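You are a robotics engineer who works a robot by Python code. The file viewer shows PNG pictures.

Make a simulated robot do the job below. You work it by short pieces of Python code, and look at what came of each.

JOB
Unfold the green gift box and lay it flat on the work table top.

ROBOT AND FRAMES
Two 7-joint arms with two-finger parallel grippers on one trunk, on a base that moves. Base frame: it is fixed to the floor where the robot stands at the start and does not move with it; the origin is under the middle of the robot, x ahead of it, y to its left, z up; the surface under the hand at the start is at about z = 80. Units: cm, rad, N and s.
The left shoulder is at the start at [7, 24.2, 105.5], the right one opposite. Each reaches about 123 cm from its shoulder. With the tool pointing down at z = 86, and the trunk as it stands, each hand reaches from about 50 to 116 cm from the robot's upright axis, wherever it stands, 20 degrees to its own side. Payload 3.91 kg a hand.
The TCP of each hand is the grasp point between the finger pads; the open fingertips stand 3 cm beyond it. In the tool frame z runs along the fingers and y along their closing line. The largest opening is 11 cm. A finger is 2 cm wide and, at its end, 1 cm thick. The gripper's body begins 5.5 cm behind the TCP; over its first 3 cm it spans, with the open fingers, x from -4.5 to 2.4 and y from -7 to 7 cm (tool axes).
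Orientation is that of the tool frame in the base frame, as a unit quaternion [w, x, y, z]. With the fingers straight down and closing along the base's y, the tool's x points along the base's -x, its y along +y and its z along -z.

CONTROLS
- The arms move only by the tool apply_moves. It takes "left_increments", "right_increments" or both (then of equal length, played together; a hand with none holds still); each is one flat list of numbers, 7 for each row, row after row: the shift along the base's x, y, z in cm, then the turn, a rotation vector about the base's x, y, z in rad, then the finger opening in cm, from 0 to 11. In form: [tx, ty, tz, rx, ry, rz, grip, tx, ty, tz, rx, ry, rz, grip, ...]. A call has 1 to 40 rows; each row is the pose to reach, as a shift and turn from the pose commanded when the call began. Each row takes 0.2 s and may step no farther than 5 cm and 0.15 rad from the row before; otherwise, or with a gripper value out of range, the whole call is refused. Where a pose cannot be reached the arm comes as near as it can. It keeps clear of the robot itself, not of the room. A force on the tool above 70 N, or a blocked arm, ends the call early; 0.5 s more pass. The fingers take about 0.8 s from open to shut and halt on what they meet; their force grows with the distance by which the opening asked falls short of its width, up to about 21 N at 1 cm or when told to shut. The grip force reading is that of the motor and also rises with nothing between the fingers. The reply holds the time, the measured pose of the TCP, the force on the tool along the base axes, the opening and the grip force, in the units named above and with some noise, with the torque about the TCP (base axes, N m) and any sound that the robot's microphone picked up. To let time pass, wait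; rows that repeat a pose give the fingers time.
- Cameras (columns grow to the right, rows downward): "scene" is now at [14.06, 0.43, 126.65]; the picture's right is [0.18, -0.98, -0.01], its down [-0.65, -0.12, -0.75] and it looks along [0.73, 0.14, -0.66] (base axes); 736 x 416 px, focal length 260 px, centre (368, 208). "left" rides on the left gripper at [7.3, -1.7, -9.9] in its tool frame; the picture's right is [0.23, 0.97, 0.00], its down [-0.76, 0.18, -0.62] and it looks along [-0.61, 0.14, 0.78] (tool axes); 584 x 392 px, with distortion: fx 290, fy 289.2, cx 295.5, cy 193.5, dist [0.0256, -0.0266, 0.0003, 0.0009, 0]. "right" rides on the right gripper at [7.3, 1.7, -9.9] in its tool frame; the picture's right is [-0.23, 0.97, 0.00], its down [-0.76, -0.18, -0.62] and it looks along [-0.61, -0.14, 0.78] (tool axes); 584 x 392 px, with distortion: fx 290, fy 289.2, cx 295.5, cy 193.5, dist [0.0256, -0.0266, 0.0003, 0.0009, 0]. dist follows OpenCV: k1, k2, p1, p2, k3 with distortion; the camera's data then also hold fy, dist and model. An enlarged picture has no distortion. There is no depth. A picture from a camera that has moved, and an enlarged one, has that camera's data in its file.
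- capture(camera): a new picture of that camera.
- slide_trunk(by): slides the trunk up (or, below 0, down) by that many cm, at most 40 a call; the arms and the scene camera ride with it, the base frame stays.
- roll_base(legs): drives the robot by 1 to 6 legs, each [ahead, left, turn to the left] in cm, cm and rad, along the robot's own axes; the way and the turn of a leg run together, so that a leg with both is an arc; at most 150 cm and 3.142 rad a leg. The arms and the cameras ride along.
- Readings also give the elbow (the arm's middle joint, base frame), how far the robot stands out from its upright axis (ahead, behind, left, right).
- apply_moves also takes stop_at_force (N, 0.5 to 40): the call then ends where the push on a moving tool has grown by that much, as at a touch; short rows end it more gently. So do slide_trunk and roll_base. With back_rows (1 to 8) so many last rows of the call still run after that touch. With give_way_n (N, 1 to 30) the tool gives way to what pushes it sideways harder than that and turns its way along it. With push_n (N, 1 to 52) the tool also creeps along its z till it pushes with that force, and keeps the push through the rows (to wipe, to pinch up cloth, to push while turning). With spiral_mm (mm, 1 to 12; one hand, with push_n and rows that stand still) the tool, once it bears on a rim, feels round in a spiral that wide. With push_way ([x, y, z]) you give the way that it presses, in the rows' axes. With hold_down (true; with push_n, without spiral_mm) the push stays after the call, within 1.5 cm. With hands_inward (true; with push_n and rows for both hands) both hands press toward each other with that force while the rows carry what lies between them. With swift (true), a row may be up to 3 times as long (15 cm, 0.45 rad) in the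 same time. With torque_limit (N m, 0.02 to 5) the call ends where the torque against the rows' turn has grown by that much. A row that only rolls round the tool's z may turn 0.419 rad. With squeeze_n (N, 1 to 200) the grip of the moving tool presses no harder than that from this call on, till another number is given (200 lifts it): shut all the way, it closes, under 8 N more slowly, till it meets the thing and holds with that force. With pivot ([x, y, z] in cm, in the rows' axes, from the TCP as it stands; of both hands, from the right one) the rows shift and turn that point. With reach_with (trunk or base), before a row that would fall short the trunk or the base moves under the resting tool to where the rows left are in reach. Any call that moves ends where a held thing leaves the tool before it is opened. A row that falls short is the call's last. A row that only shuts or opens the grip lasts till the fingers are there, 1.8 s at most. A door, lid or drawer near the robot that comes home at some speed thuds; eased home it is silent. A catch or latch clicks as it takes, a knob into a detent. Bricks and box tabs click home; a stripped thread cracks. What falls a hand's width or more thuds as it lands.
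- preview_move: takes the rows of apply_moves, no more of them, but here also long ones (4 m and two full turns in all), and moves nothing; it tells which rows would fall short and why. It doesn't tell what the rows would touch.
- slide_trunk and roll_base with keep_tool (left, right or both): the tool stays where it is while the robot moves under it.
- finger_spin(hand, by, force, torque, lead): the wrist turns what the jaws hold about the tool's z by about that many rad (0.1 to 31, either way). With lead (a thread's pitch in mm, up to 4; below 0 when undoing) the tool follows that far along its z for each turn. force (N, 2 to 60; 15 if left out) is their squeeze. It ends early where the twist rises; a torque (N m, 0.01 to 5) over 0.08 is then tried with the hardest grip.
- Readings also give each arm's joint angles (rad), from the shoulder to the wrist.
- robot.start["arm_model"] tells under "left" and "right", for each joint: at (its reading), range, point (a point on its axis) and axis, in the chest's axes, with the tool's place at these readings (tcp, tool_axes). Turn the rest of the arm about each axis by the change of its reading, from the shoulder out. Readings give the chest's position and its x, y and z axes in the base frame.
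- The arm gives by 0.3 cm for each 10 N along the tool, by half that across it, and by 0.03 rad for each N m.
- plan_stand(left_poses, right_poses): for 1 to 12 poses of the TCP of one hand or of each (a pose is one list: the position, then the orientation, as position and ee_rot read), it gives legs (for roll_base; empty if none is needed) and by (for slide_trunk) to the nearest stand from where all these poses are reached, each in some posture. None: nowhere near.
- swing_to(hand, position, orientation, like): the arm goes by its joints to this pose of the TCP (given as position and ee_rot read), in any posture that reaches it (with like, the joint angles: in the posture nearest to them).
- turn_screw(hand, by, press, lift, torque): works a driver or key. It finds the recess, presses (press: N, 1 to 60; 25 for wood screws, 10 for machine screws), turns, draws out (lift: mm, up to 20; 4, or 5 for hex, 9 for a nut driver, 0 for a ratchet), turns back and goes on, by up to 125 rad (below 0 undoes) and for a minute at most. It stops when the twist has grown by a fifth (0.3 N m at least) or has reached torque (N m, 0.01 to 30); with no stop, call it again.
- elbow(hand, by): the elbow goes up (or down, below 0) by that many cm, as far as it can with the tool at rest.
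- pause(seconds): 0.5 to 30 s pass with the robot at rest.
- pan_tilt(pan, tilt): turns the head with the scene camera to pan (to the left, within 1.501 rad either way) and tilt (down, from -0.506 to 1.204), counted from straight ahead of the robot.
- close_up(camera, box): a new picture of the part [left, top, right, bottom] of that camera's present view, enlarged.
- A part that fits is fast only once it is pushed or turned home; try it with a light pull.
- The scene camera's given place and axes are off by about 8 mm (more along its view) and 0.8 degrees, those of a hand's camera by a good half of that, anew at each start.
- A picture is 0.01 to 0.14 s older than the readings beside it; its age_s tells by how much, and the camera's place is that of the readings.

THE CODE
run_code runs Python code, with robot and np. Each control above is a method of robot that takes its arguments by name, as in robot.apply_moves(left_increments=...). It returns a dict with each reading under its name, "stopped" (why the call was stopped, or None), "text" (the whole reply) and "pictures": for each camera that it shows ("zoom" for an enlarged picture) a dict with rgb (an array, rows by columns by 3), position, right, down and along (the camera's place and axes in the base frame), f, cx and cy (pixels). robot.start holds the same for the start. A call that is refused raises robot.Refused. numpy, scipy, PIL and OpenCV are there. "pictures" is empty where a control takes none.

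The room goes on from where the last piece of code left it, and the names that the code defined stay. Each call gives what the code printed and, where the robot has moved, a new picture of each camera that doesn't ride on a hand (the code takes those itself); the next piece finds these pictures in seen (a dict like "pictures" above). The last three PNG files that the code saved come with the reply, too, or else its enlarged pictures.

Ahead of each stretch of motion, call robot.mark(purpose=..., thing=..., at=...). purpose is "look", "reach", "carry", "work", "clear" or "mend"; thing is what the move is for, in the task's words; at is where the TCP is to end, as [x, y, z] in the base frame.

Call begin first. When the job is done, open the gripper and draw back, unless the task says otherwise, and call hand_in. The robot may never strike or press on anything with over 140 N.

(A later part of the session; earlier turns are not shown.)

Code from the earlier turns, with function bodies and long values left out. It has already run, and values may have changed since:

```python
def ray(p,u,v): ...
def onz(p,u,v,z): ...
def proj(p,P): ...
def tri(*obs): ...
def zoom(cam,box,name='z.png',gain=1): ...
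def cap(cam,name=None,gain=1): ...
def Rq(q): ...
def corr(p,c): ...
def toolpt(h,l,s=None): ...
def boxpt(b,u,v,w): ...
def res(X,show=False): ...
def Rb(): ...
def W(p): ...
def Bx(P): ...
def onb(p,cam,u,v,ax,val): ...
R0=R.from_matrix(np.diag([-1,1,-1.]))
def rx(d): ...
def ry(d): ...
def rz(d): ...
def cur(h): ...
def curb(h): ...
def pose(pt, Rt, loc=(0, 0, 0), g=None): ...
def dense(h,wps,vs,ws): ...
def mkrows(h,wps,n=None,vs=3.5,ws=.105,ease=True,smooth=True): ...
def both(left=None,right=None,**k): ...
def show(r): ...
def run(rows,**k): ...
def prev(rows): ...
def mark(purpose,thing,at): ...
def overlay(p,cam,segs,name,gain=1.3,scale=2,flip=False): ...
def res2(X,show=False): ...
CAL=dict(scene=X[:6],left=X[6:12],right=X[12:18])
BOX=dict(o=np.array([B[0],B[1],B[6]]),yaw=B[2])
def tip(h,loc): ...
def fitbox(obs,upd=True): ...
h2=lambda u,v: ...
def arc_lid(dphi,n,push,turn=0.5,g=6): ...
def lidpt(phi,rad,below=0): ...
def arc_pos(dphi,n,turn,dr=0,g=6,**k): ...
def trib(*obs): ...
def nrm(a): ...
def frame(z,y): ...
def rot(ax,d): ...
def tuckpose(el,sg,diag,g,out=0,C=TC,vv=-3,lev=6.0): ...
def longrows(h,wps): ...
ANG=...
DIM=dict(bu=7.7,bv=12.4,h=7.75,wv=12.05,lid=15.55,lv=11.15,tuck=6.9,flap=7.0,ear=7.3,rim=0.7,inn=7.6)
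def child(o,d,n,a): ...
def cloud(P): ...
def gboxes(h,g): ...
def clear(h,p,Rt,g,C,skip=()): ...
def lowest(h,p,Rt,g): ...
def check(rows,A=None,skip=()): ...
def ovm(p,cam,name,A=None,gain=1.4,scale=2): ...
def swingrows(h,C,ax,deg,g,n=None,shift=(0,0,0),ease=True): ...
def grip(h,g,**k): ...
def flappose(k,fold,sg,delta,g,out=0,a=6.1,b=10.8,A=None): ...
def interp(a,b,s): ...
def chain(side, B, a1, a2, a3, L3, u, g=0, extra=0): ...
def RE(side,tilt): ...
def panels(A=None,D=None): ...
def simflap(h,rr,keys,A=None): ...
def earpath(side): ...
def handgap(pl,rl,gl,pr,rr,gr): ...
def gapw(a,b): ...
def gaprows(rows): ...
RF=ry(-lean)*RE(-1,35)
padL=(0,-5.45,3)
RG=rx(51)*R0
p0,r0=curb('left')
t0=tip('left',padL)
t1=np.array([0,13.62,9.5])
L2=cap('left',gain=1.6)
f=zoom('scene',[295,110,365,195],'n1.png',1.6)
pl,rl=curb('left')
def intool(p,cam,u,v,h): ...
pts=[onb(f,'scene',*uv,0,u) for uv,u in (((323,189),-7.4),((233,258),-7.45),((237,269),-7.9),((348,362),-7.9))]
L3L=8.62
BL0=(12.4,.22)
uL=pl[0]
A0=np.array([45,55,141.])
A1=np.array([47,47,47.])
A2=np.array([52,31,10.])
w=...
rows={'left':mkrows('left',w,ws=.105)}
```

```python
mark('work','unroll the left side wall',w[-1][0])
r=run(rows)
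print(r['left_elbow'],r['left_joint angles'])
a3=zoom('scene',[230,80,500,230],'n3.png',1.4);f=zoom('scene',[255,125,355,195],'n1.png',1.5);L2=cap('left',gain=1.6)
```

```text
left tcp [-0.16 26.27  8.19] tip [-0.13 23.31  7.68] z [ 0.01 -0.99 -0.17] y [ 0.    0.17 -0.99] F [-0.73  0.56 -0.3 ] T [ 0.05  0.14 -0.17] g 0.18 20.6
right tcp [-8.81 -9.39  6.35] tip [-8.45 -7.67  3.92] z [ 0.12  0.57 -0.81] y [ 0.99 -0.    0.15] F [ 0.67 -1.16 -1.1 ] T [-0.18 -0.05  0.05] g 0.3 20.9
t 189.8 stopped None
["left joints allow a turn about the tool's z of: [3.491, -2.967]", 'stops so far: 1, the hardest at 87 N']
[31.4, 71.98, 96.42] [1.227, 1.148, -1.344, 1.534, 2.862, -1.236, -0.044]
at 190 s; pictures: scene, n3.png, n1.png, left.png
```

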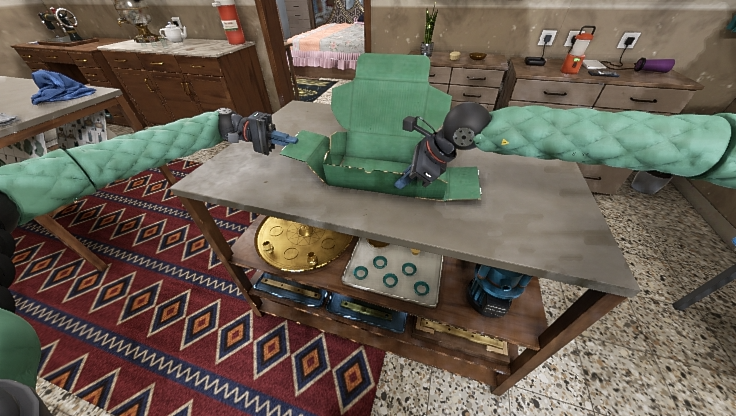

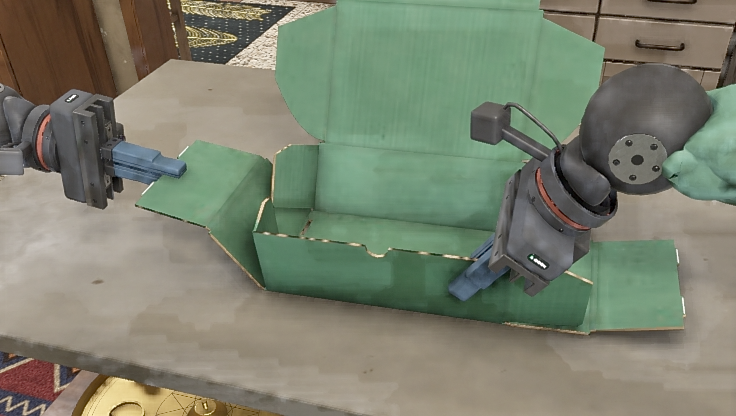

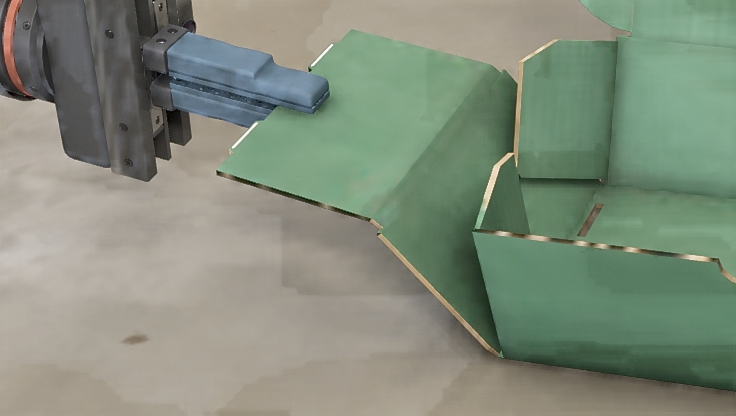

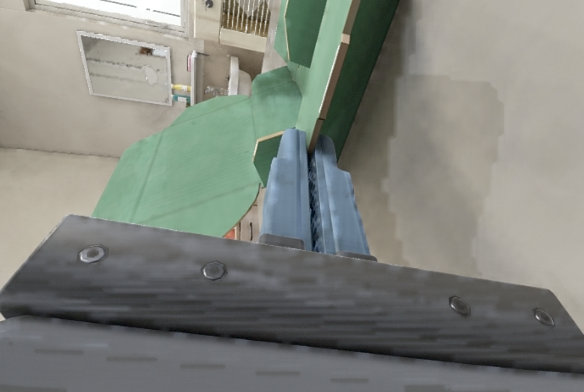

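```python
n=10
PV=np.array([0,-16.5,.2]);Bnow=np.array([0,12.4,.25])
wl=[];wr=[];pr,rr=curb('right')
for s in np.linspace(0,1,5)[1:]:
    Q=rx(12*s);Bc=PV+Q.apply(Bnow-PV)
    wr.append(pose(PV+Q.apply(pr-PV),Q*rr,(0,0,0),0))
    a=np.array([51,33,10])*(1-s)+s*np.array([-3,6,10])
    wl.append(chain(1,Bc[1:],*a,L3L,uL,extra=.12))
print(Bc,Bx(wl[-1][0]))
rows={'left':mkrows('left',wl,n=n),'right':mkrows('right',wr,n=n)}
check({'left':rows['left']},A=dict(oL=52,rL=-21,iL=-21,back=68),skip=('oL','rL','iL'));_=prev(rows)
mark('work','bend the left side wall past flat at its foot',wl[-1][0])
r=run(rows)
a3=zoom('scene',[230,80,500,230],'n3.png',1.4);f=zoom('scene',[255,125,355,195],'n1.png',1.5)
```

```text
[ 0.   11.76  6.26] [-0.11 28.68  7.45]
left 10 rows; clearance [11.4, 11.68, 12.0, 12.34, 12.7, 13.06, 13.38, 13.65, 13.65, 13.51] (11.4, 'eFL', 'finger') lowest (1.51, 'body')
every row is in reach
left tcp [-0.04 28.61  7.57] tip [-0.04 25.66  7.05] z [ 0.   -0.99 -0.17] y [ 0.01  0.17 -0.99] F [ 0.22 -0.29  0.3 ] T [-0.03  0.08  0.15] g 0.18 20.7
right tcp [ -8.89 -10.91   7.82] tip [-8.54 -8.74  5.77] z [ 0.12  0.72 -0.68] y [ 0.99 -0.03  0.14] F [0.41 1.53 1.8 ] T [-0.34 -0.1  -0.04] g 0.3 21.2
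t 192.3 stopped None
["left joints allow a turn about the tool's z of: [3.491, -2.967]", "right joints allow a turn about the tool's z of: [3.142, -2.618]", 'stops so far: 1, the hardest at 87 N']
at 192 s; pictures: scene, n3.png, n1.png
```

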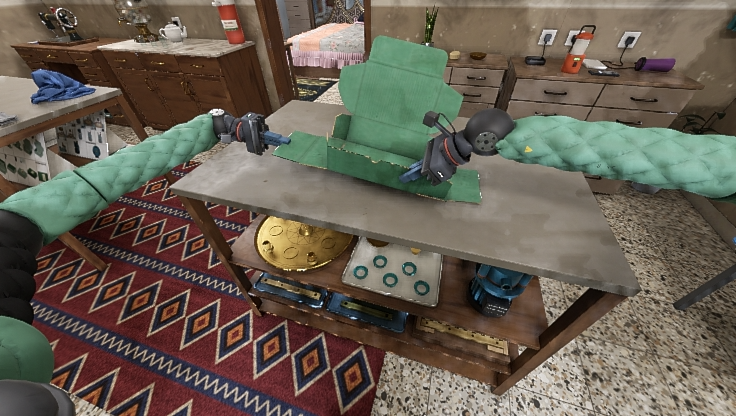

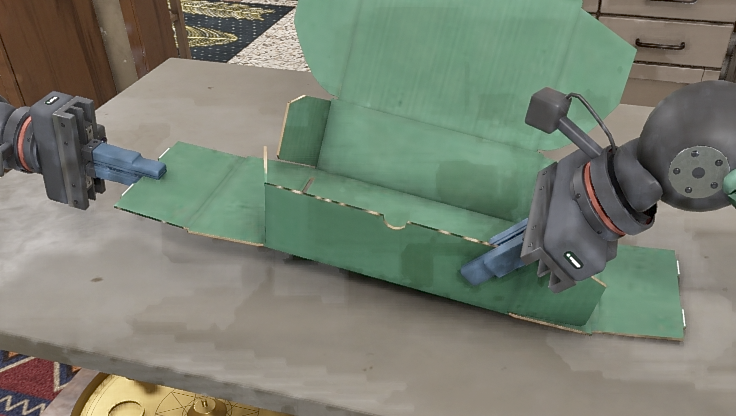

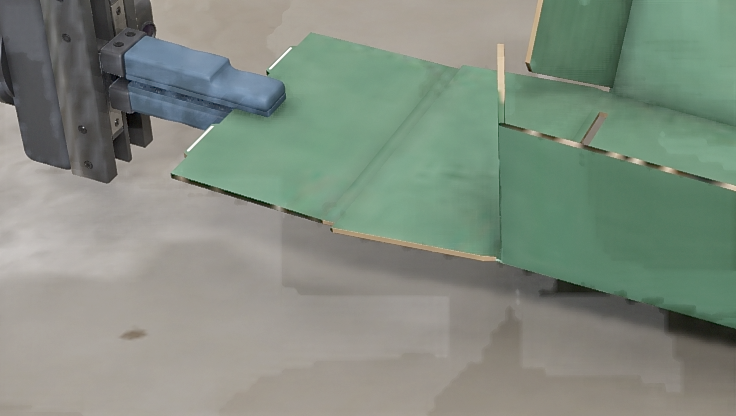

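```python
pts=[onb(f,'scene',*uv,0,u) for uv,u in (((172,176),-7.4),((323,221),-7.4))]+[onb(f,'scene',*uv,0,u) for uv,u in (((332,229),-7.9),((498,261),-7.9))]+[onb(a3,'scene',510,316,0,-7.9)]
for p in pts: print(p)
for a,b in zip(pts[:-1],pts[1:]): d=a-b;print(np.hypot(d[1],d[2]),np.degrees(np.arctan2(d[2],d[1])))
```

```text
[-7.4  27.23  7.49]
[-7.4  19.97  6.05]
[-7.9  19.29  6.02]
[-7.9  11.34  5.43]
[ -7.9  -12.95   0.99]
7.403124079551561 11.207915828164898
0.6801042730712211 1.9876333908432888
7.976039033221192 4.259922583788076
24.688348904698987 10.369570150882724
at 192 s; pictures: none, as the robot has not moved
```

```python
pr,rr=curb('right');pl,rl=curb('left')
Q=rx(1.5)
rows={'right':mkrows('right',[pose(PV+Q.apply(pr-PV),Q*rr,(0,0,0),0)],n=3),'left':mkrows('left',[pose(pl+[0,-.12,0],rl,(0,0,0),0)],n=3)}
r=run(rows)
mark('clear','left side wall',cur('left')[0]+Rb().apply([0,3,3]))
r=grip('left',2.4)
ANG.update(oL=3,rL=-4,iL=0,eFL=68,eBL=68,back=66,lid=-6,oR=1.5,rR=10,iR=1)
pr,rr=curb('right');pl,rl=curb('left')
RLe=RE(1,15)
wl=[pose(pl+[0,2.4,.8],rl,(0,0,0),2.6),pose(pl+[0,3.4,4.5],rx(12)*rl,(0,0,0),3),pose((0,24,15.5),interp(rl,RLe,.55),(0,0,0),3),pose((0.3,10.7,11.5),RLe,(0,0,3),3)]
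rowsL=mkrows('left',wl);n=len(rowsL)
pr0=np.array([-8.8,-9.4,6.33])
rr_=mkrows('right',[pose(PV+rx(-6.7).apply(pr-PV),rx(-6.7)*rr,(0,0,0),0),pose(pr0,RF,(0,0,0),0)],n=7)
rows={'left':rowsL,'right':np.r_[np.zeros((3,7)),rr_,np.tile(rr_[-1],(n-10,1))]}
check({'left':rowsL});_=prev(rows)
mark('reach','left corner flaps of the green gift box',wl[-1][0])
r=run(rows)
L2=cap('left',gain=1.5);a3=zoom('scene',[230,40,500,220],'n3.png',1.4)
ovm(L2,'left','o1.png',gain=1.6);ovm(a3,'scene','o3.png')
```

```text
left tcp [-0.14 28.48  7.42] tip [-0.14 25.53  6.9 ] z [ 0.   -0.99 -0.17] y [ 0.01  0.17 -0.99] F [-0.85 -2.65  0.2 ] T [-0.08  0.06  0.08] g 0.18 21.5
right tcp [ -8.75 -11.1    8.05] tip [-8.39 -8.88  6.06] z [ 0.12  0.74 -0.66] y [ 0.99 -0.03  0.14] F [0.96 2.46 2.4 ] T [-0.46 -0.19 -0.02] g 0.3 21.0
t 193.4 stopped None
["left joints allow a turn about the tool's z of: [3.491, -2.967]", "right joints allow a turn about the tool's z of: [3.142, -2.618]", 'stops so far: 1, the hardest at 87 N']
left tcp [-0.17 28.51  7.43] tip [-0.16 25.56  6.88] z [ 0.   -0.98 -0.18] y [ 0.    0.18 -0.98] F [0.28 0.42 0.8 ] T [-0.01  0.02  0.03] g 2.43 0.1
right tcp [ -8.77 -11.13   8.07] tip [-8.41 -8.91  6.08] z [ 0.12  0.74 -0.66] y [ 0.99 -0.03  0.14] F [0.14 1.01 1.9 ] T [-0.38 -0.11  0.01] g 0.3 21.2
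t 193.9 stopped None
["left joints allow a turn about the tool's z of: [3.491, -2.967]", 'stops so far: 1, the hardest at 87 N']
left 24 rows; clearance [4.83, 5.75, 7.15, 8.19, 8.67, 9.11, 9.49, 9.84, 10.18, 10.48, 10.72, 10.55, 9.53, 8.55, 7.62, 6.67, 5.75, 4.94, 4.35, 3.9, 3.49, 3.43, 3.72, 4.16] (3.43, 'eBL', 'finger') lowest (2.17, 'body')
every row is in reach
left tcp [ 0.32 11.38 14.52] tip [ 0.29 10.63 11.61] z [-0.01 -0.25 -0.97] y [ 1.    0.   -0.01] F [-0.79 -0.15 -0.1 ] T [ 0.   -0.01  0.01] g 3.03 0.1
right tcp [-8.85 -9.42  6.37] tip [-8.48 -7.65  3.97] z [ 0.12  0.59 -0.8 ] y [ 0.99 -0.01  0.15] F [-0.86 -0.65  4.6 ] T [ 0.19 -0.08 -0.03] g 0.3 20.5
t 199.8 stopped None
["left joints allow a turn about the tool's z of: [2.269, -3.665]", "right joints allow a turn about the tool's z of: [3.142, -2.793]", 'stops so far: 1, the hardest at 87 N']
at 200 s; pictures: scene, n3.png, o1.png, o3.png
```

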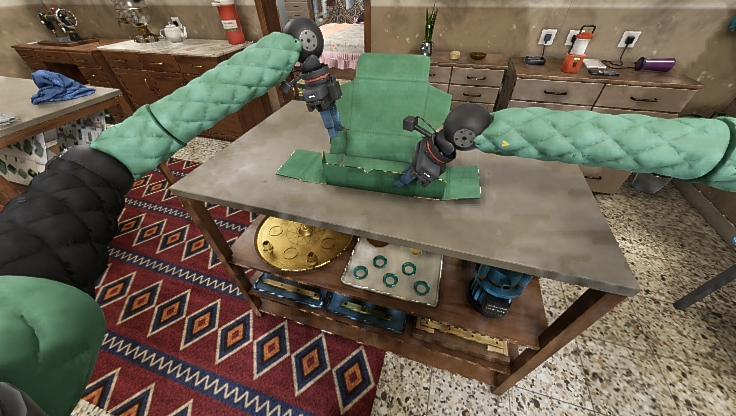

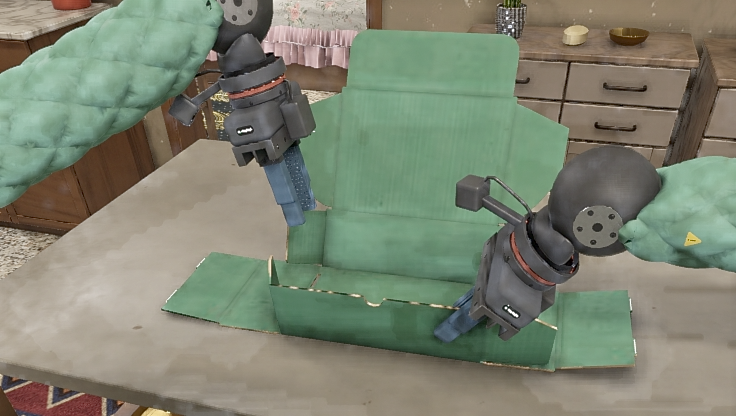

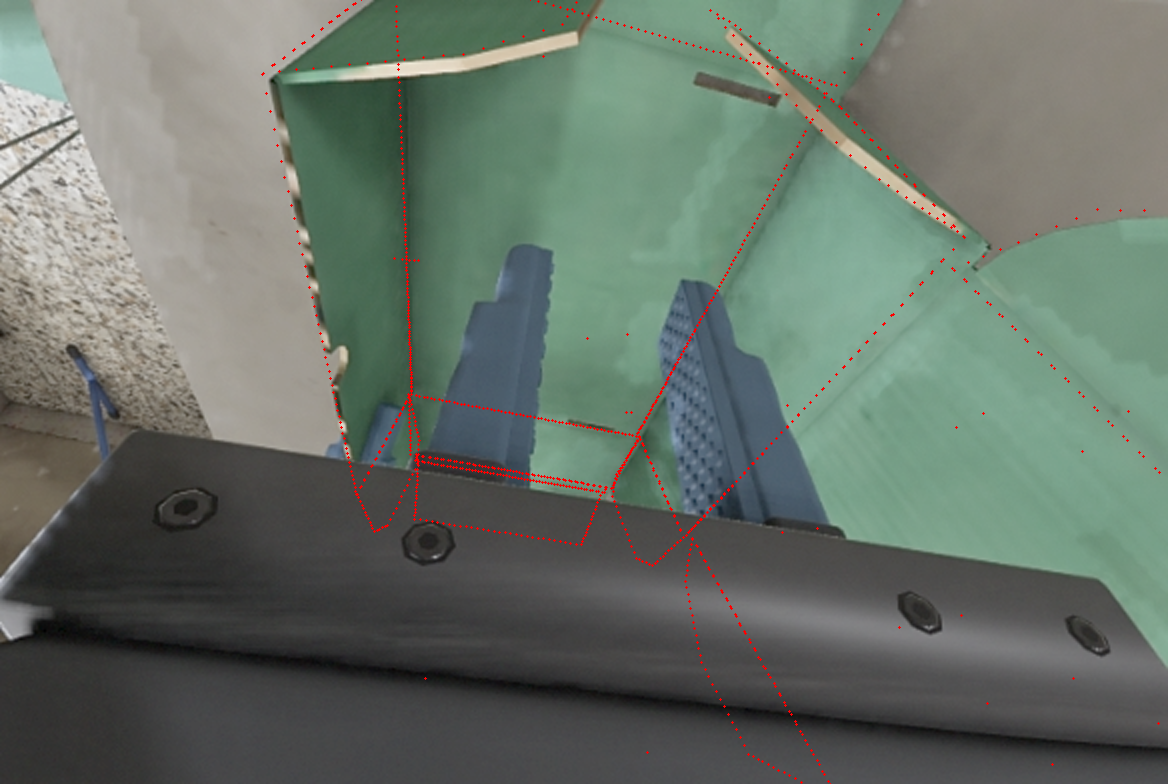

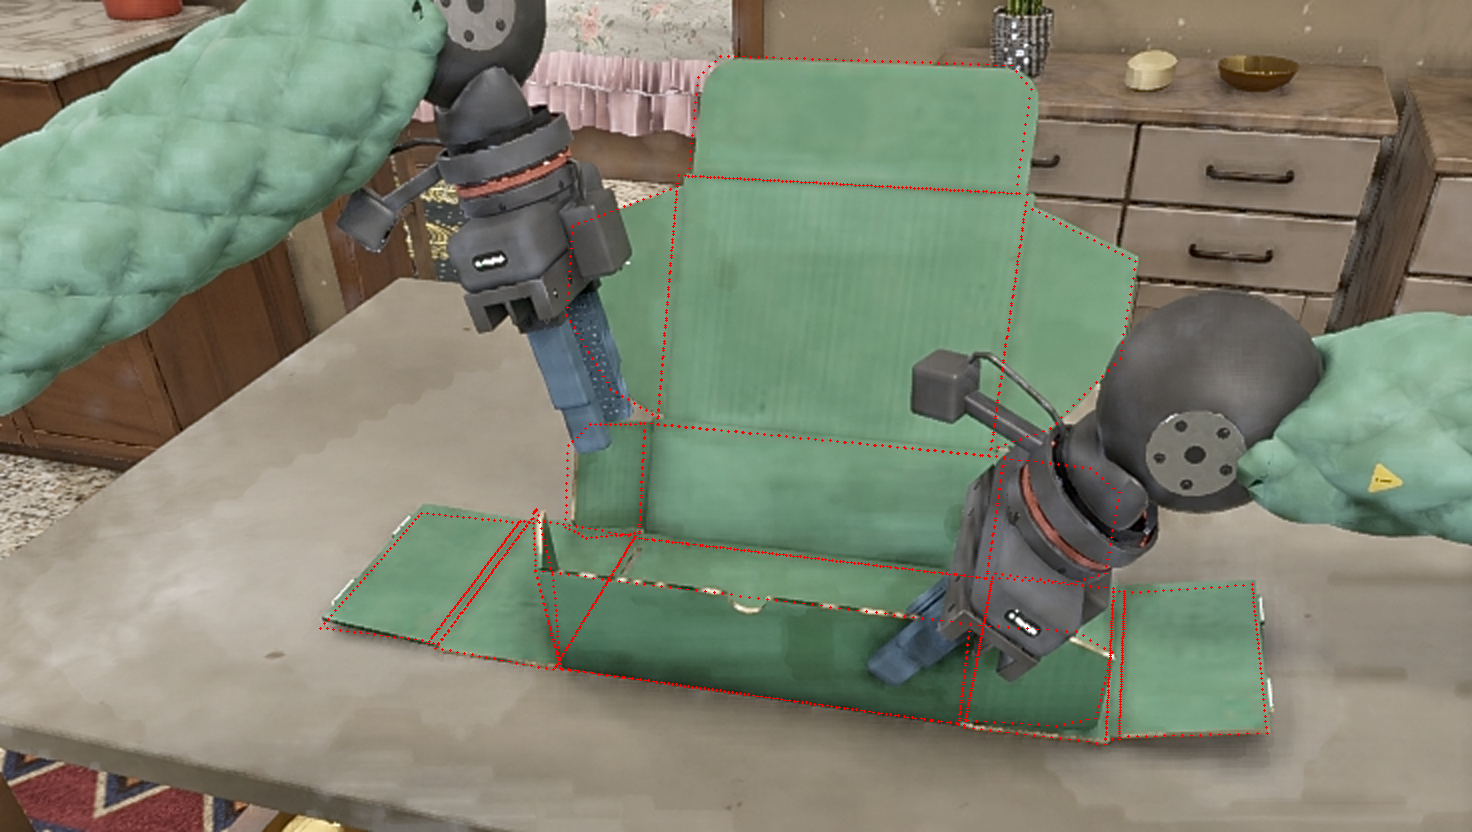

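```python
BOX['o']=W([0.05,-.15,0]);ANG.update(back=64.5,eFL=70,eBL=70,front=82,lid=-5)
w=[pose((u,v,z),RE(1,t),(0,0,3),g) for u,v,z,t,g in ((1.2,11.0,6.5,15,3),(1.2,12.2,4.8,16,3),(1.1,13.5,4.6,22,5.2),(1.0,14.9,4.5,29,8.5),(1.2,16.4,4.5,35,11),(6.0,17.1,4.3,35,11),(-3.6,17.1,4.5,35,11),(-1.5,17.1,4.5,35,9))]
rows={'left':mkrows('left',w,vs=1.3,ease=False,n=27)}
check(rows,skip=('eFL','eBL'));simflap('left',rows['left'],('eFL','eBL'));_=prev(rows)
```

```text
left 27 rows; clearance [7.18, 7.13, 7.05, 6.43, 5.89, 4.92, 4.29, 4.05, 3.85, 3.7, 3.57, 3.51, 3.44, 3.37, 2.25, 1.67, 1.91, 2.68, 3.35, 3.38, 3.41, 3.45, 3.47, 3.49, 3.5, 3.5, 3.5] (1.67, 'flapL', 'body') lowest (3.73, 'finger')
[[ 70  70  70  70  70  70  70  56  44  30  22  20  20  20  20  20  20  20
   20  20  12   0 -10 -20 -24 -24 -24]
 [ 70  70  70  70  70  70  66  56  44  30  20  12   2 -12 -24 -30 -30 -30
  -30 -30 -30 -30 -30 -30 -30 -30 -30]]
every row is in reach
at 200 s; pictures: scene
```

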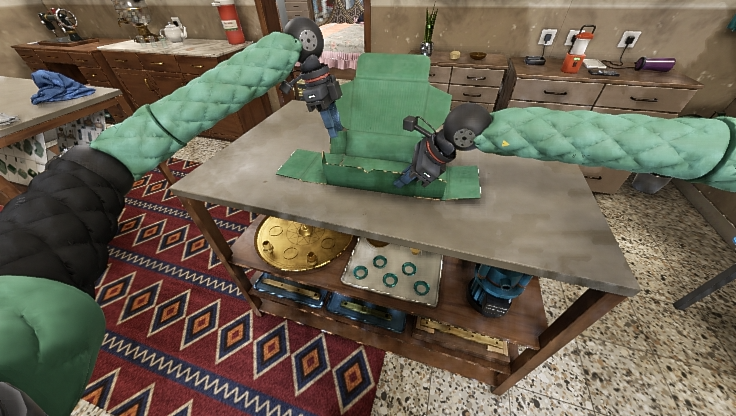

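```python
w[5]=pose((5.7,17.1,4.3),RE(1,35),(0,0,3),11)
rows={'left':mkrows('left',w,vs=1.3,ease=False,n=27)}
mark('work','swing the two left corner flaps out flat',w[-1][0])
r=run(rows)
ANG.update(eFL=0,eBL=0)
L2=cap('left',gain=1.5);a3=zoom('scene',[230,40,500,220],'n3.png',1.4)
ovm(L2,'left','o1.png',gain=1.6);ovm(a3,'scene','o3.png')
```

```text
left tcp [-1.38 18.93  7.  ] tip [-1.38 17.2   4.54] z [ 0.   -0.58 -0.82] y [1. 0. 0.] F [ 0.67  0.54 -0.2 ] T [-0.02 -0.   -0.02] g 8.95 0.0
right tcp [-8.83 -9.15  6.28] tip [-8.47 -7.39  3.87] z [ 0.12  0.58 -0.8 ] y [ 0.99 -0.    0.15] F [ 0.77 -1.26  4.4 ] T [ 0.03 -0.08  0.09] g 0.3 21.2
t 205.6 stopped None
["left joints allow a turn about the tool's z of: [2.094, -4.014]", 'stops so far: 1, the hardest at 87 N']
at 206 s; pictures: scene, n3.png, o1.png, o3.png
```

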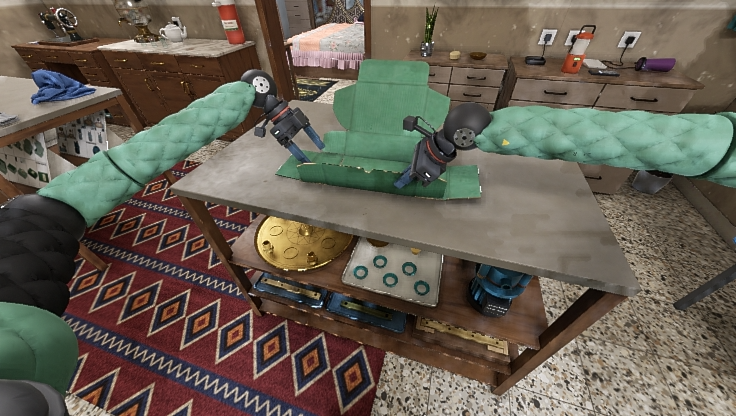

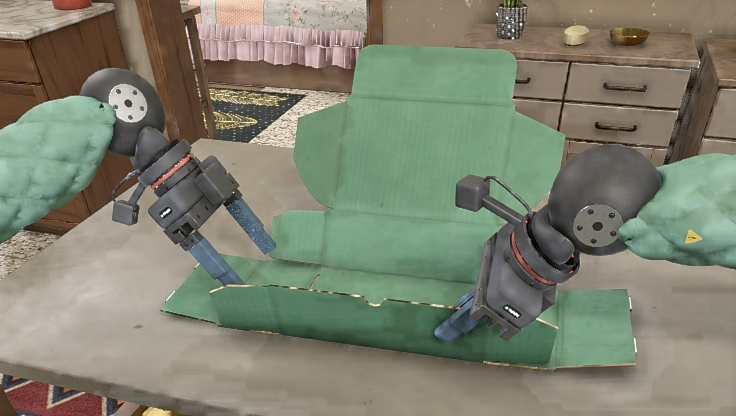

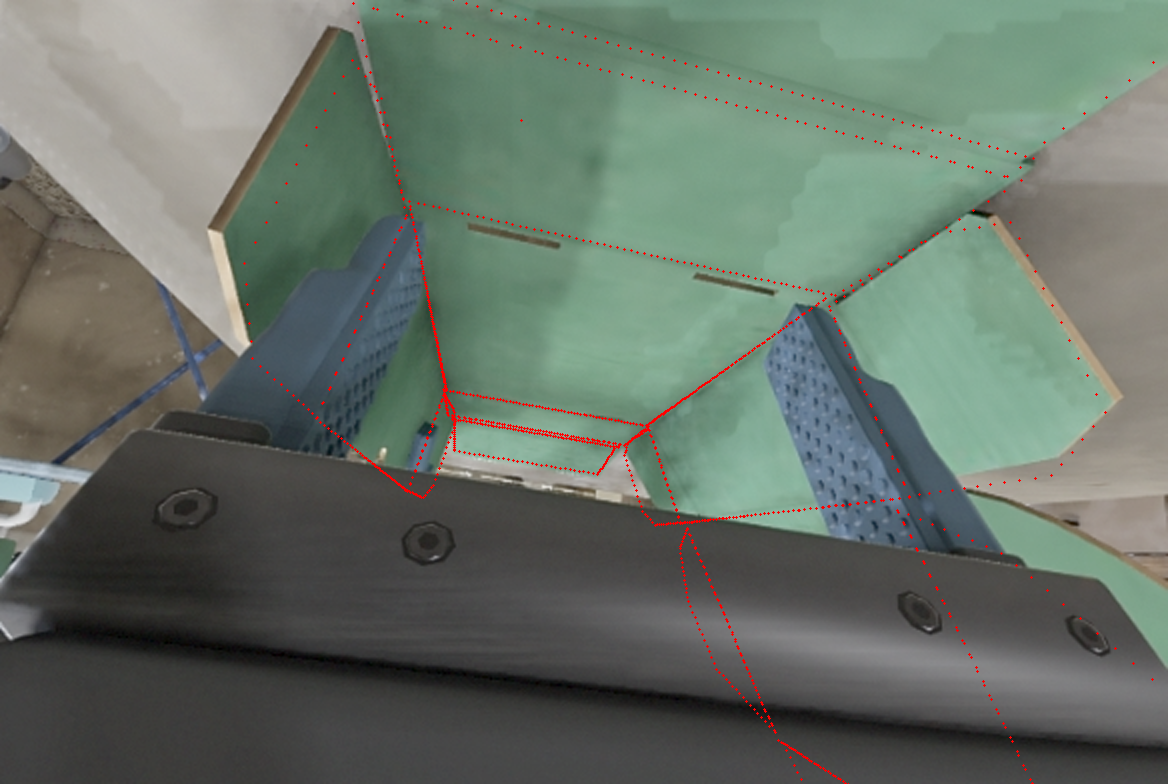

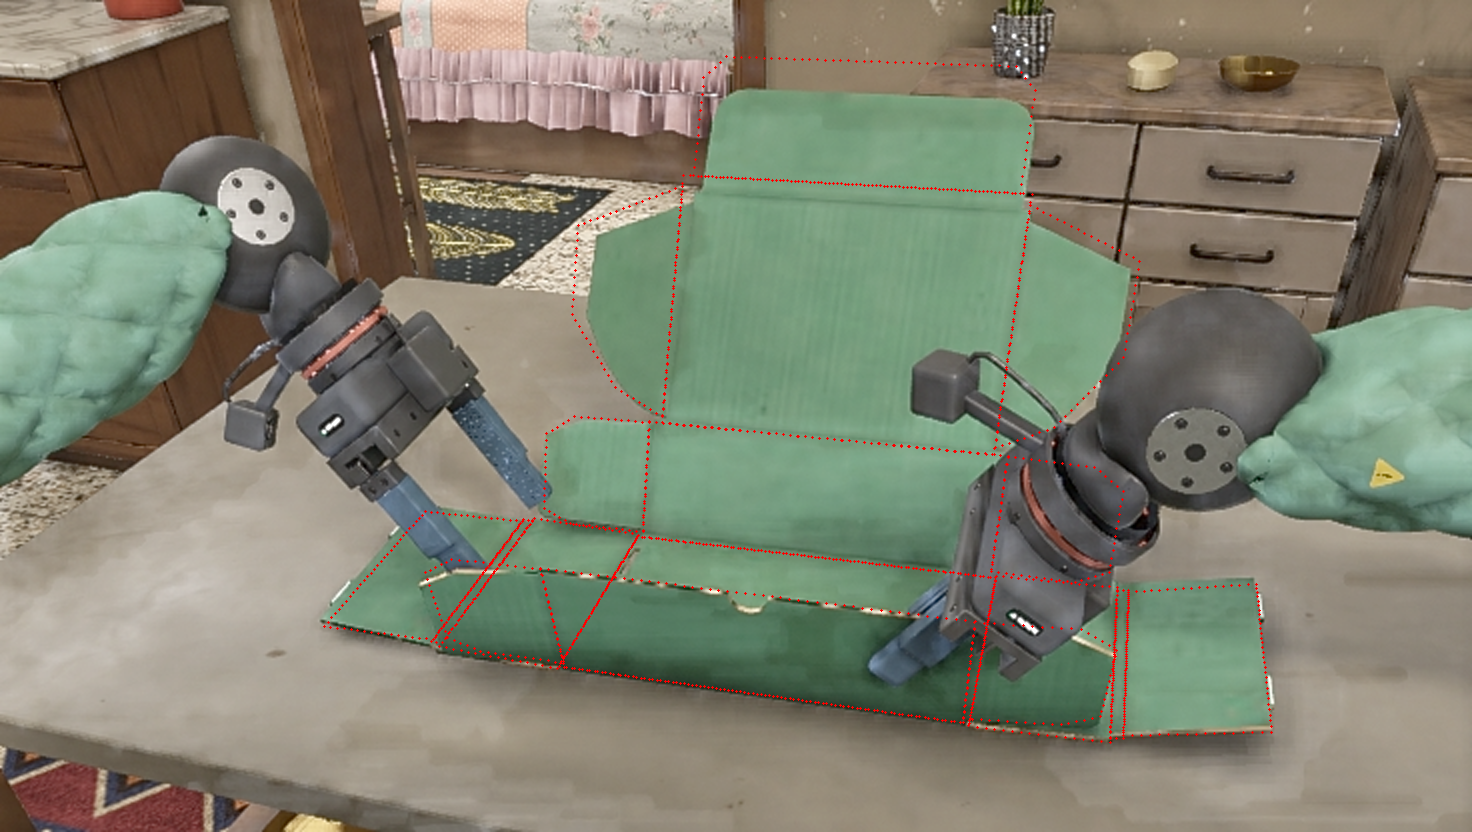

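```python
ANG.update(back=62,lid=-9,eFL=-4,eBL=0)
ovm(a3,'scene','o3.png')
def backpt(a,rad=6.2,off=.16,v=4):
    a=np.radians(a);return np.array([7.7+rad*np.cos(a)-off*np.sin(a),v,.13+rad*np.sin(a)+off*np.cos(a)])
def RBk(lean): return ry(-lean)*RE(1,10)
farL=(0.9,.8,3)
wa=[pose((1,14,8.5),ry(-8)*RE(1,27),(0,0,3),4),pose(backpt(62,off=3.0,v=6),RBk(22),farL,0)]
wb=[pose(backpt(a),RBk(l),farL,0) for a,l in ((62,22),(50,19),(38,15),(26,11),(15,7),(6,4))]
rows={'left':mkrows('left',wa+wb,vs=2.0)};check(rows,skip=('back',));gaprows({'left':rows['left'],'right':np.zeros((len(rows['left']),7))});_=prev(rows)
```

```text
left 17 rows; clearance [2.43, 3.57, 4.91, 6.25, 6.79, 6.28, 5.75, 5.17, 4.39, 3.54, 2.52, 1.47, 0.48, 0.0, 0.0, 0.0, 0.0] (0.0, 'lid', 'finger') lowest (0.79, 'finger')
hand gap [22.46, 21.97, 21.48, 20.47, 18.99, 17.28, 15.51, 13.8, 12.07, 10.36, 9.17, 8.73, 9.53, 10.84, 12.23, 13.12, 13.68]
every row is in reach
at 206 s; pictures: scene, o3.png
```

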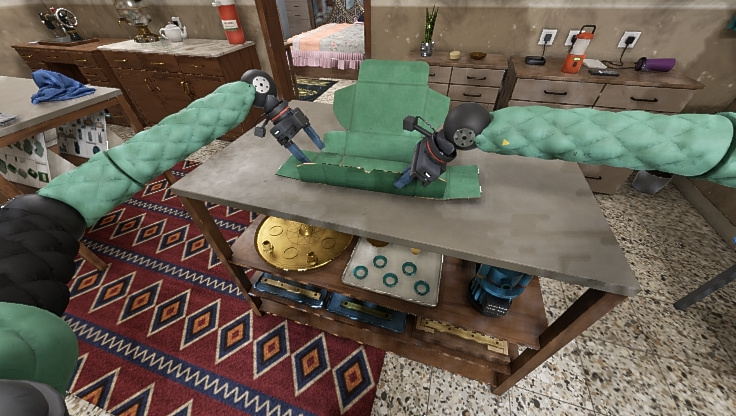

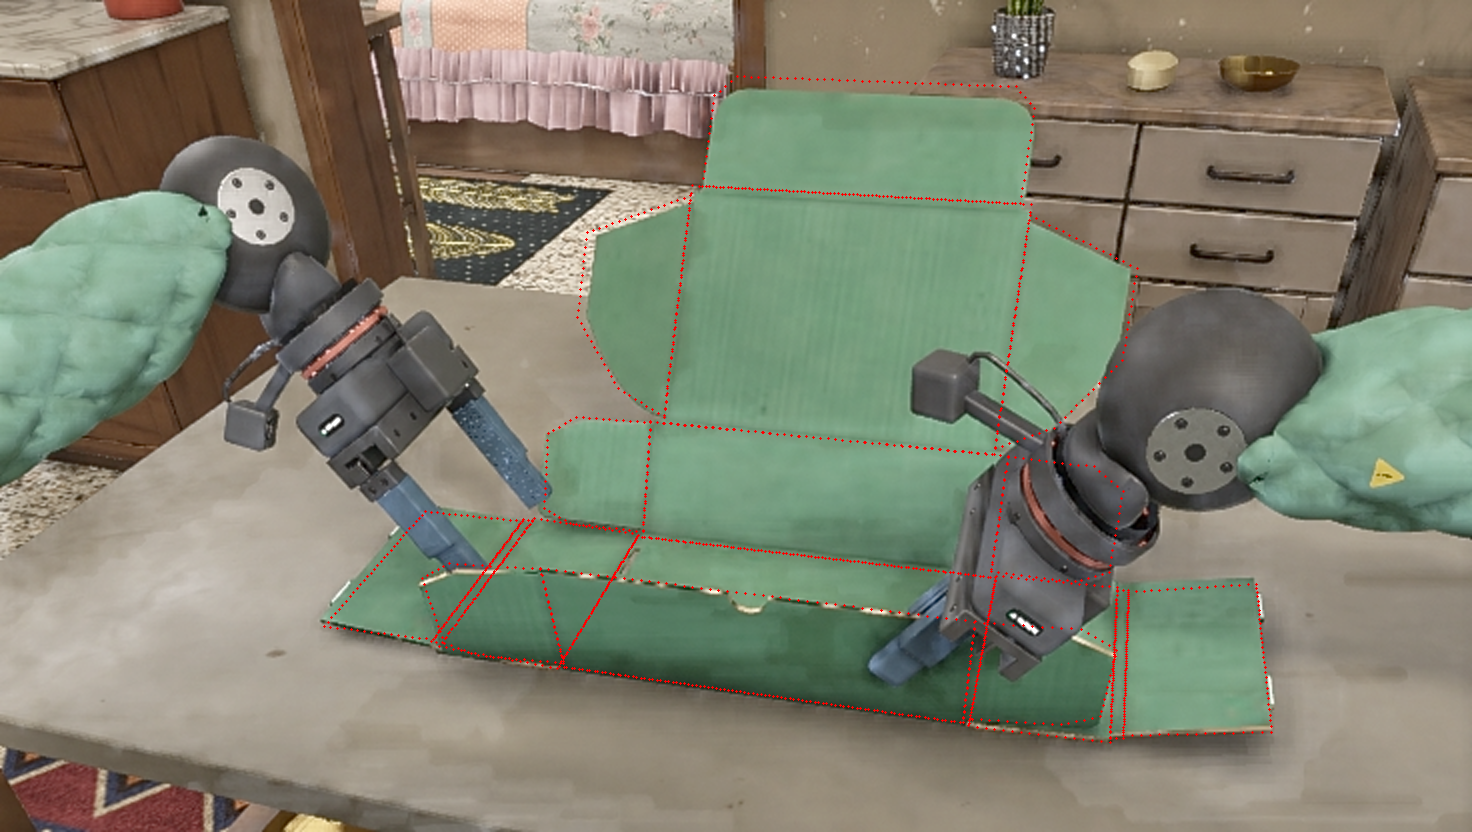

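```python
import inspect
print(curb('left')); print(curb('right'))
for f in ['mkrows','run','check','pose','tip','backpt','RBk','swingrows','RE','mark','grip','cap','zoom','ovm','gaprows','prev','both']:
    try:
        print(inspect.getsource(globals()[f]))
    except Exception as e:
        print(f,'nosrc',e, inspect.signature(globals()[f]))
print(ANG); print(DIM)
print(len(rows['left']))
p=cap('scene')
z=zoom('scene',[230,40,500,220],'s0')
```

```text
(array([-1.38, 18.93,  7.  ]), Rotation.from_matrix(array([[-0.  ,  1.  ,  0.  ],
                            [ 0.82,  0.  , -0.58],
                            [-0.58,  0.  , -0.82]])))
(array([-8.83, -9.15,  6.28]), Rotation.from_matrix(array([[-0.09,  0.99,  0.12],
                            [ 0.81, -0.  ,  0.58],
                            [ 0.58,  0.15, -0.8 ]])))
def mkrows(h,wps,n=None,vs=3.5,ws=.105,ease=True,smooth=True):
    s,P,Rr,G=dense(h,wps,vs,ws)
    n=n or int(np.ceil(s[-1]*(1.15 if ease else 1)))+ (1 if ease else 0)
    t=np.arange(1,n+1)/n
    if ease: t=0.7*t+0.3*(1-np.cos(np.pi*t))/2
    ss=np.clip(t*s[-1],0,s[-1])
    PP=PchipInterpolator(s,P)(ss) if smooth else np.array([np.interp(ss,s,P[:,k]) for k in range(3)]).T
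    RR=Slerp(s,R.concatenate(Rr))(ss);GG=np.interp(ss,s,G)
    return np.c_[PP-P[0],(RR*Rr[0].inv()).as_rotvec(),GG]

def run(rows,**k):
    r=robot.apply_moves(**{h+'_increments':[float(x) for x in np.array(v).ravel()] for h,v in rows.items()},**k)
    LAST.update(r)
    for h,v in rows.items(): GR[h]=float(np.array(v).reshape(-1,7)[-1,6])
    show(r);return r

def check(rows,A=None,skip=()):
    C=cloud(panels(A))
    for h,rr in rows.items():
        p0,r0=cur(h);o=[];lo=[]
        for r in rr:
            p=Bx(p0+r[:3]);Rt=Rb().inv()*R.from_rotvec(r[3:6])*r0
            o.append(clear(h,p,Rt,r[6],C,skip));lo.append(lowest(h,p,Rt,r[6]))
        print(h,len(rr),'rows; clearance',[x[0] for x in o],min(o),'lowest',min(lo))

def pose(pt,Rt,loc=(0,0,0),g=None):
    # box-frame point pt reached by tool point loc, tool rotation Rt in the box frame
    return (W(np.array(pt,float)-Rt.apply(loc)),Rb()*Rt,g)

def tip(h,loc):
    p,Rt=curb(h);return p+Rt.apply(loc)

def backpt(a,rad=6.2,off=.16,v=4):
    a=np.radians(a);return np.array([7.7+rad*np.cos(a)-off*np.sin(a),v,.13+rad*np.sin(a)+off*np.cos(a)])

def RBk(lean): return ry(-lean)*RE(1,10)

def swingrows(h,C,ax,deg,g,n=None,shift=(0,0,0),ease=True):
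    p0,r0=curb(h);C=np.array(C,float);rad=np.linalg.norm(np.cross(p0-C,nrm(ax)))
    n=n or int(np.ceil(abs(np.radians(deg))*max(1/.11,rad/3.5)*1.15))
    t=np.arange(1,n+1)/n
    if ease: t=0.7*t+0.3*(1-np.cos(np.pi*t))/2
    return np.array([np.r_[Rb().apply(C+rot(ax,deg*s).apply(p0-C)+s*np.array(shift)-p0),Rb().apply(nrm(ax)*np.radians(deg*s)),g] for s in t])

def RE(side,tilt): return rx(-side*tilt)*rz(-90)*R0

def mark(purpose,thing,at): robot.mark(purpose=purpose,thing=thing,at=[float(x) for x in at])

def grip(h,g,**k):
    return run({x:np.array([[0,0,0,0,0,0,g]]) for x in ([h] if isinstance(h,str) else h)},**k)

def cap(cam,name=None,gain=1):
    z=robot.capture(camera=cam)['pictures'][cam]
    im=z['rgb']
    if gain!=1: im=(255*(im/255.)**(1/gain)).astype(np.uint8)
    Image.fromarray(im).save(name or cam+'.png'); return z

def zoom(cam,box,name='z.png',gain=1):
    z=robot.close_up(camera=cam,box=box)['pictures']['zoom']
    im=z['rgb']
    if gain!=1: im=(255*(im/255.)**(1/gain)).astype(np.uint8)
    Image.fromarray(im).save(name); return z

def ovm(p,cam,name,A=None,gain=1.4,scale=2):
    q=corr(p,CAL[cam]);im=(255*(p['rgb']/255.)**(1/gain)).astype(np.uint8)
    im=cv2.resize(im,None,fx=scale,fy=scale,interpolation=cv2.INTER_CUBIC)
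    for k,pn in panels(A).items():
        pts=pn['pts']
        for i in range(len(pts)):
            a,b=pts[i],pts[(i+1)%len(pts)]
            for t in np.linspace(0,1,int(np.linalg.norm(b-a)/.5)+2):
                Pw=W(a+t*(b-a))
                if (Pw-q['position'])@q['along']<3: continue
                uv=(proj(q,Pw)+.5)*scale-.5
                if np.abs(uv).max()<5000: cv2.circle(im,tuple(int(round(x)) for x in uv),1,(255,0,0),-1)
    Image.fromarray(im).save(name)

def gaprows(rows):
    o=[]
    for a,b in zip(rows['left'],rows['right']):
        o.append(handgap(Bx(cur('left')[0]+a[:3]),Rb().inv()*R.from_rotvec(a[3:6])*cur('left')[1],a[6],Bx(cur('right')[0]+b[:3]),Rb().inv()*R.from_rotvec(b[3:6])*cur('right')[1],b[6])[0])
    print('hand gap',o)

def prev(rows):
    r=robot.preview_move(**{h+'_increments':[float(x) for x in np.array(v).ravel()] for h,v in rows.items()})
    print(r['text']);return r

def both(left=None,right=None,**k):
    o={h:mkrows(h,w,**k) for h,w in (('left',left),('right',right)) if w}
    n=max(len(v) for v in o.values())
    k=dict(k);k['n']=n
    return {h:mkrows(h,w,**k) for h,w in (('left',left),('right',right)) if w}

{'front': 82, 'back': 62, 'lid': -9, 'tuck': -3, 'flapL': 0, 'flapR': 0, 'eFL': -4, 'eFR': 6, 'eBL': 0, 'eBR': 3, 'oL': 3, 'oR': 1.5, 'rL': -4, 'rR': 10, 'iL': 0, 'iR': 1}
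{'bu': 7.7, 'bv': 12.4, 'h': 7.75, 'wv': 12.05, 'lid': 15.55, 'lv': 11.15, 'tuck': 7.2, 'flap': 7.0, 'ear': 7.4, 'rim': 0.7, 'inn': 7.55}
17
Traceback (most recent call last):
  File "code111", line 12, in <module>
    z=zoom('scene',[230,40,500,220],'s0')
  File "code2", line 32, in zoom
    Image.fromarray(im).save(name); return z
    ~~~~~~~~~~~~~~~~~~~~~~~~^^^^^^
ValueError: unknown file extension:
at 206 s; pictures: scene.png
```

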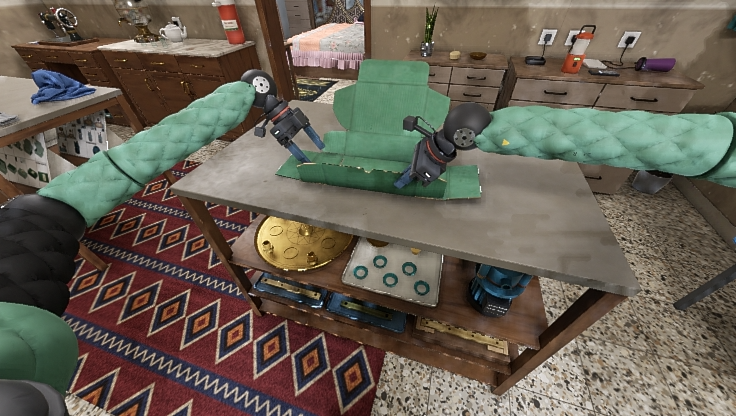

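```python
z=zoom('scene',[230,40,500,220],'s0.png')
print(farL)
for w in wa+wb:
    Rt=Rb().inv()*w[1]
    print(np.round(Bx(w[0]),2), np.round(Rt.apply([0,0,1]),2), np.round(Rt.apply([0,1,0]),2), w[2])
print(np.round(rows['left'],2))
check(rows,ANG)
```

```text
(0.9, 0.8, 3)
[ 0.63 15.36 11.15] [ 0.12 -0.45 -0.88] [0.99 0.   0.14] 4
[6.05 5.63 9.6 ] [ 0.37 -0.17 -0.91] [0.93 0.   0.37] 0
[8.56 3.63 8.26] [ 0.37 -0.17 -0.91] [0.93 0.   0.37] 0
[9.79 3.63 7.66] [ 0.32 -0.17 -0.93] [0.95 0.   0.33] 0
[10.91  3.63  6.87] [ 0.25 -0.17 -0.95] [0.97 0.   0.26] 0
[11.82  3.63  5.89] [ 0.19 -0.17 -0.97] [0.98 0.   0.19] 0
[12.47  3.63  4.88] [ 0.12 -0.17 -0.98] [0.99 0.   0.12] 0
[12.83  3.63  3.98] [ 0.07 -0.17 -0.98] [1.   0.   0.07] 0
[[  0.33  -0.66   1.19   0.03  -0.03   0.     7.99]
 [  0.71  -1.44   2.44   0.06  -0.06   0.     6.86]
 [  1.16  -2.36   3.54   0.09  -0.1    0.     5.63]
 [  1.69  -3.44   4.13   0.13  -0.14   0.01   4.29]
 [  2.28  -4.71   4.12   0.17  -0.18   0.02   3.53]
 [  2.94  -6.26   4.     0.21  -0.22   0.03   2.91]
 [  3.65  -7.98   3.79   0.25  -0.26   0.04   2.27]
 [  4.43  -9.78   3.51   0.3   -0.3    0.05   1.61]
 [  5.29 -11.52   3.16   0.35  -0.34   0.06   0.95]
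 [  6.22 -13.08   2.78   0.39  -0.38   0.08   0.29]
 [  7.26 -14.45   2.31   0.41  -0.4    0.08   0.  ]
 [  8.48 -15.63   1.59   0.41  -0.4    0.08   0.  ]
 [  9.88 -15.89   0.88   0.41  -0.37   0.07   0.  ]
 [ 11.2  -15.96   0.04   0.42  -0.29   0.06   0.  ]
 [ 12.22 -16.02  -0.98   0.43  -0.22   0.04   0.  ]
 [ 12.89 -16.05  -1.97   0.43  -0.15   0.03   0.  ]
 [ 13.33 -16.08  -3.01   0.43  -0.09   0.01   0.  ]]
left 17 rows; clearance [2.43, 3.57, 4.91, 6.25, 6.79, 6.28, 5.67, 4.96, 4.15, 3.26, 2.14, 0.67, 0.0, 0.0, 0.0, 0.0, 0.0] (0.0, 'back', 'finger') lowest (0.79, 'finger')
at 206 s; pictures: s0.png
```

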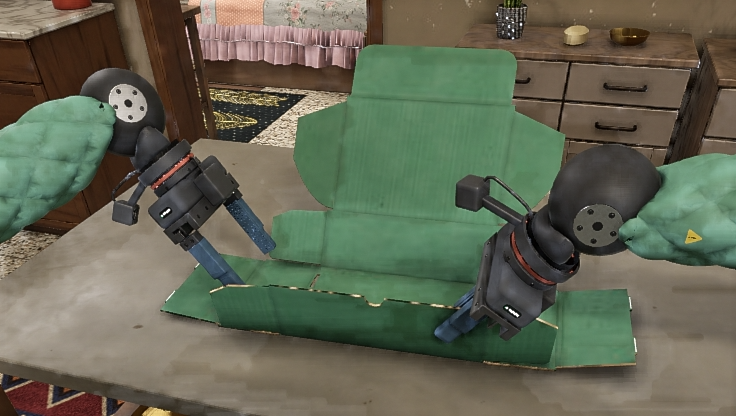

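```python
mark('work','back wall and lid of the green gift box',wb[-1][0])
r=run(rows)
pl=cap('left','l.png',gain=1.3)
z=zoom('scene',[230,40,500,220],'s0.png')
```

```text
left tcp [12.96  3.58  3.81] tip [13.17  3.07  0.86] z [ 0.07 -0.17 -0.98] y [ 1.   -0.    0.07] F [0.19 0.11 0.2 ] T [ 0.02 -0.01 -0.02] g 0.0 16.2
right tcp [-8.84 -9.22  6.27] tip [-8.47 -7.47  3.86] z [ 0.12  0.58 -0.8 ] y [ 0.99 -0.    0.15] F [-1.31 -1.58  7.9 ] T [-0.01 -0.05 -0.11] g 0.3 20.9
t 209.5 stopped None
["left joints allow a turn about the tool's z of: [2.094, -3.84]", 'stops so far: 1, the hardest at 87 N']
at 209 s; pictures: scene, l.png, s0.png
```

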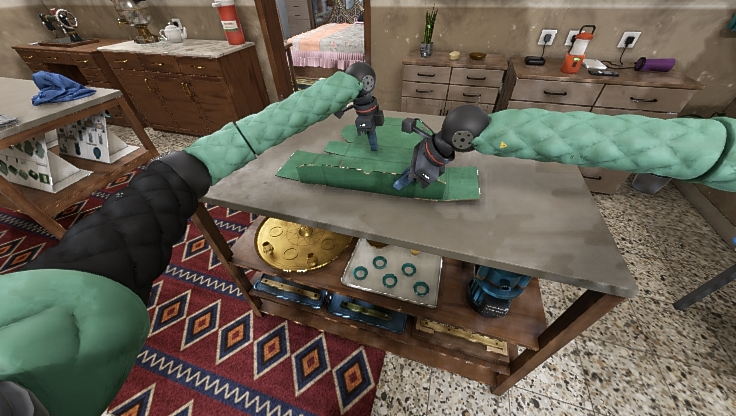

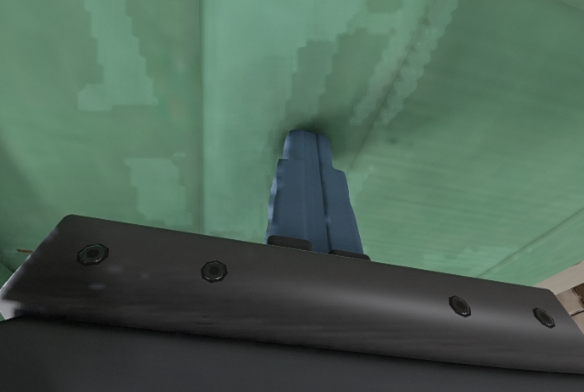

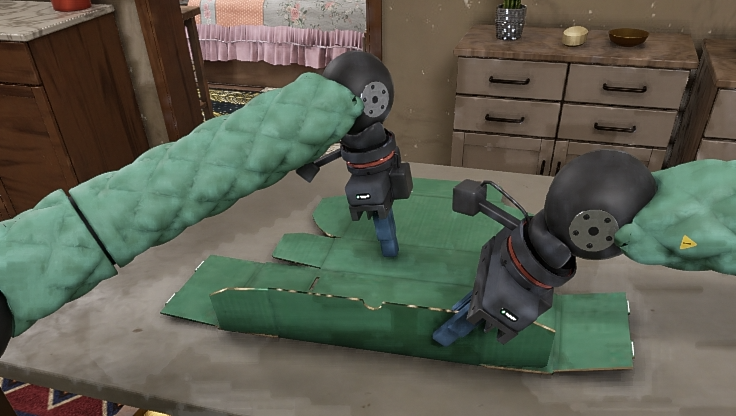

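```python
p0,_=cur('left')
mark('work','back wall of the green gift box',p0+[0,0,-.5])
r=run({'left':np.array([[0,0,-.25,0,0,0,0],[0,0,-.5,0,0,0,0],[0,0,-.7,0,0,0,0]])},stop_at_force=4)
z=zoom('scene',[230,40,500,220],'s0.png')
pr=cap('right','r.png',gain=1.3)
```

```text
left tcp [12.81  3.68  3.24] tip [13.03  3.17  0.29] z [ 0.07 -0.17 -0.98] y [ 1.   -0.    0.07] F [-0.57 -0.53  2.5 ] T [-0.03  0.11  0.  ] g 0.0 16.8
right tcp [-8.85 -9.22  6.26] tip [-8.48 -7.46  3.85] z [ 0.12  0.59 -0.8 ] y [ 0.99 -0.    0.15] F [ 0.01 -0.2   3.2 ] T [-0.06 -0.09  0.01] g 0.3 20.5
t 210.8 stopped stopped in row 3 (left hand): the force on the tool changed by as much as was asked; the commanded pose now lies on the row's line, as far along as the tool got
["left joints allow a turn about the tool's z of: [2.094, -4.014]", 'stops so far: 1, the hardest at 87 N', "stopped in row 3 (left hand): the force on the tool changed by as much as was asked; the commanded pose now lies on the row's line, as far along as the tool got"]
at 211 s; pictures: scene, s0.png, r.png
```

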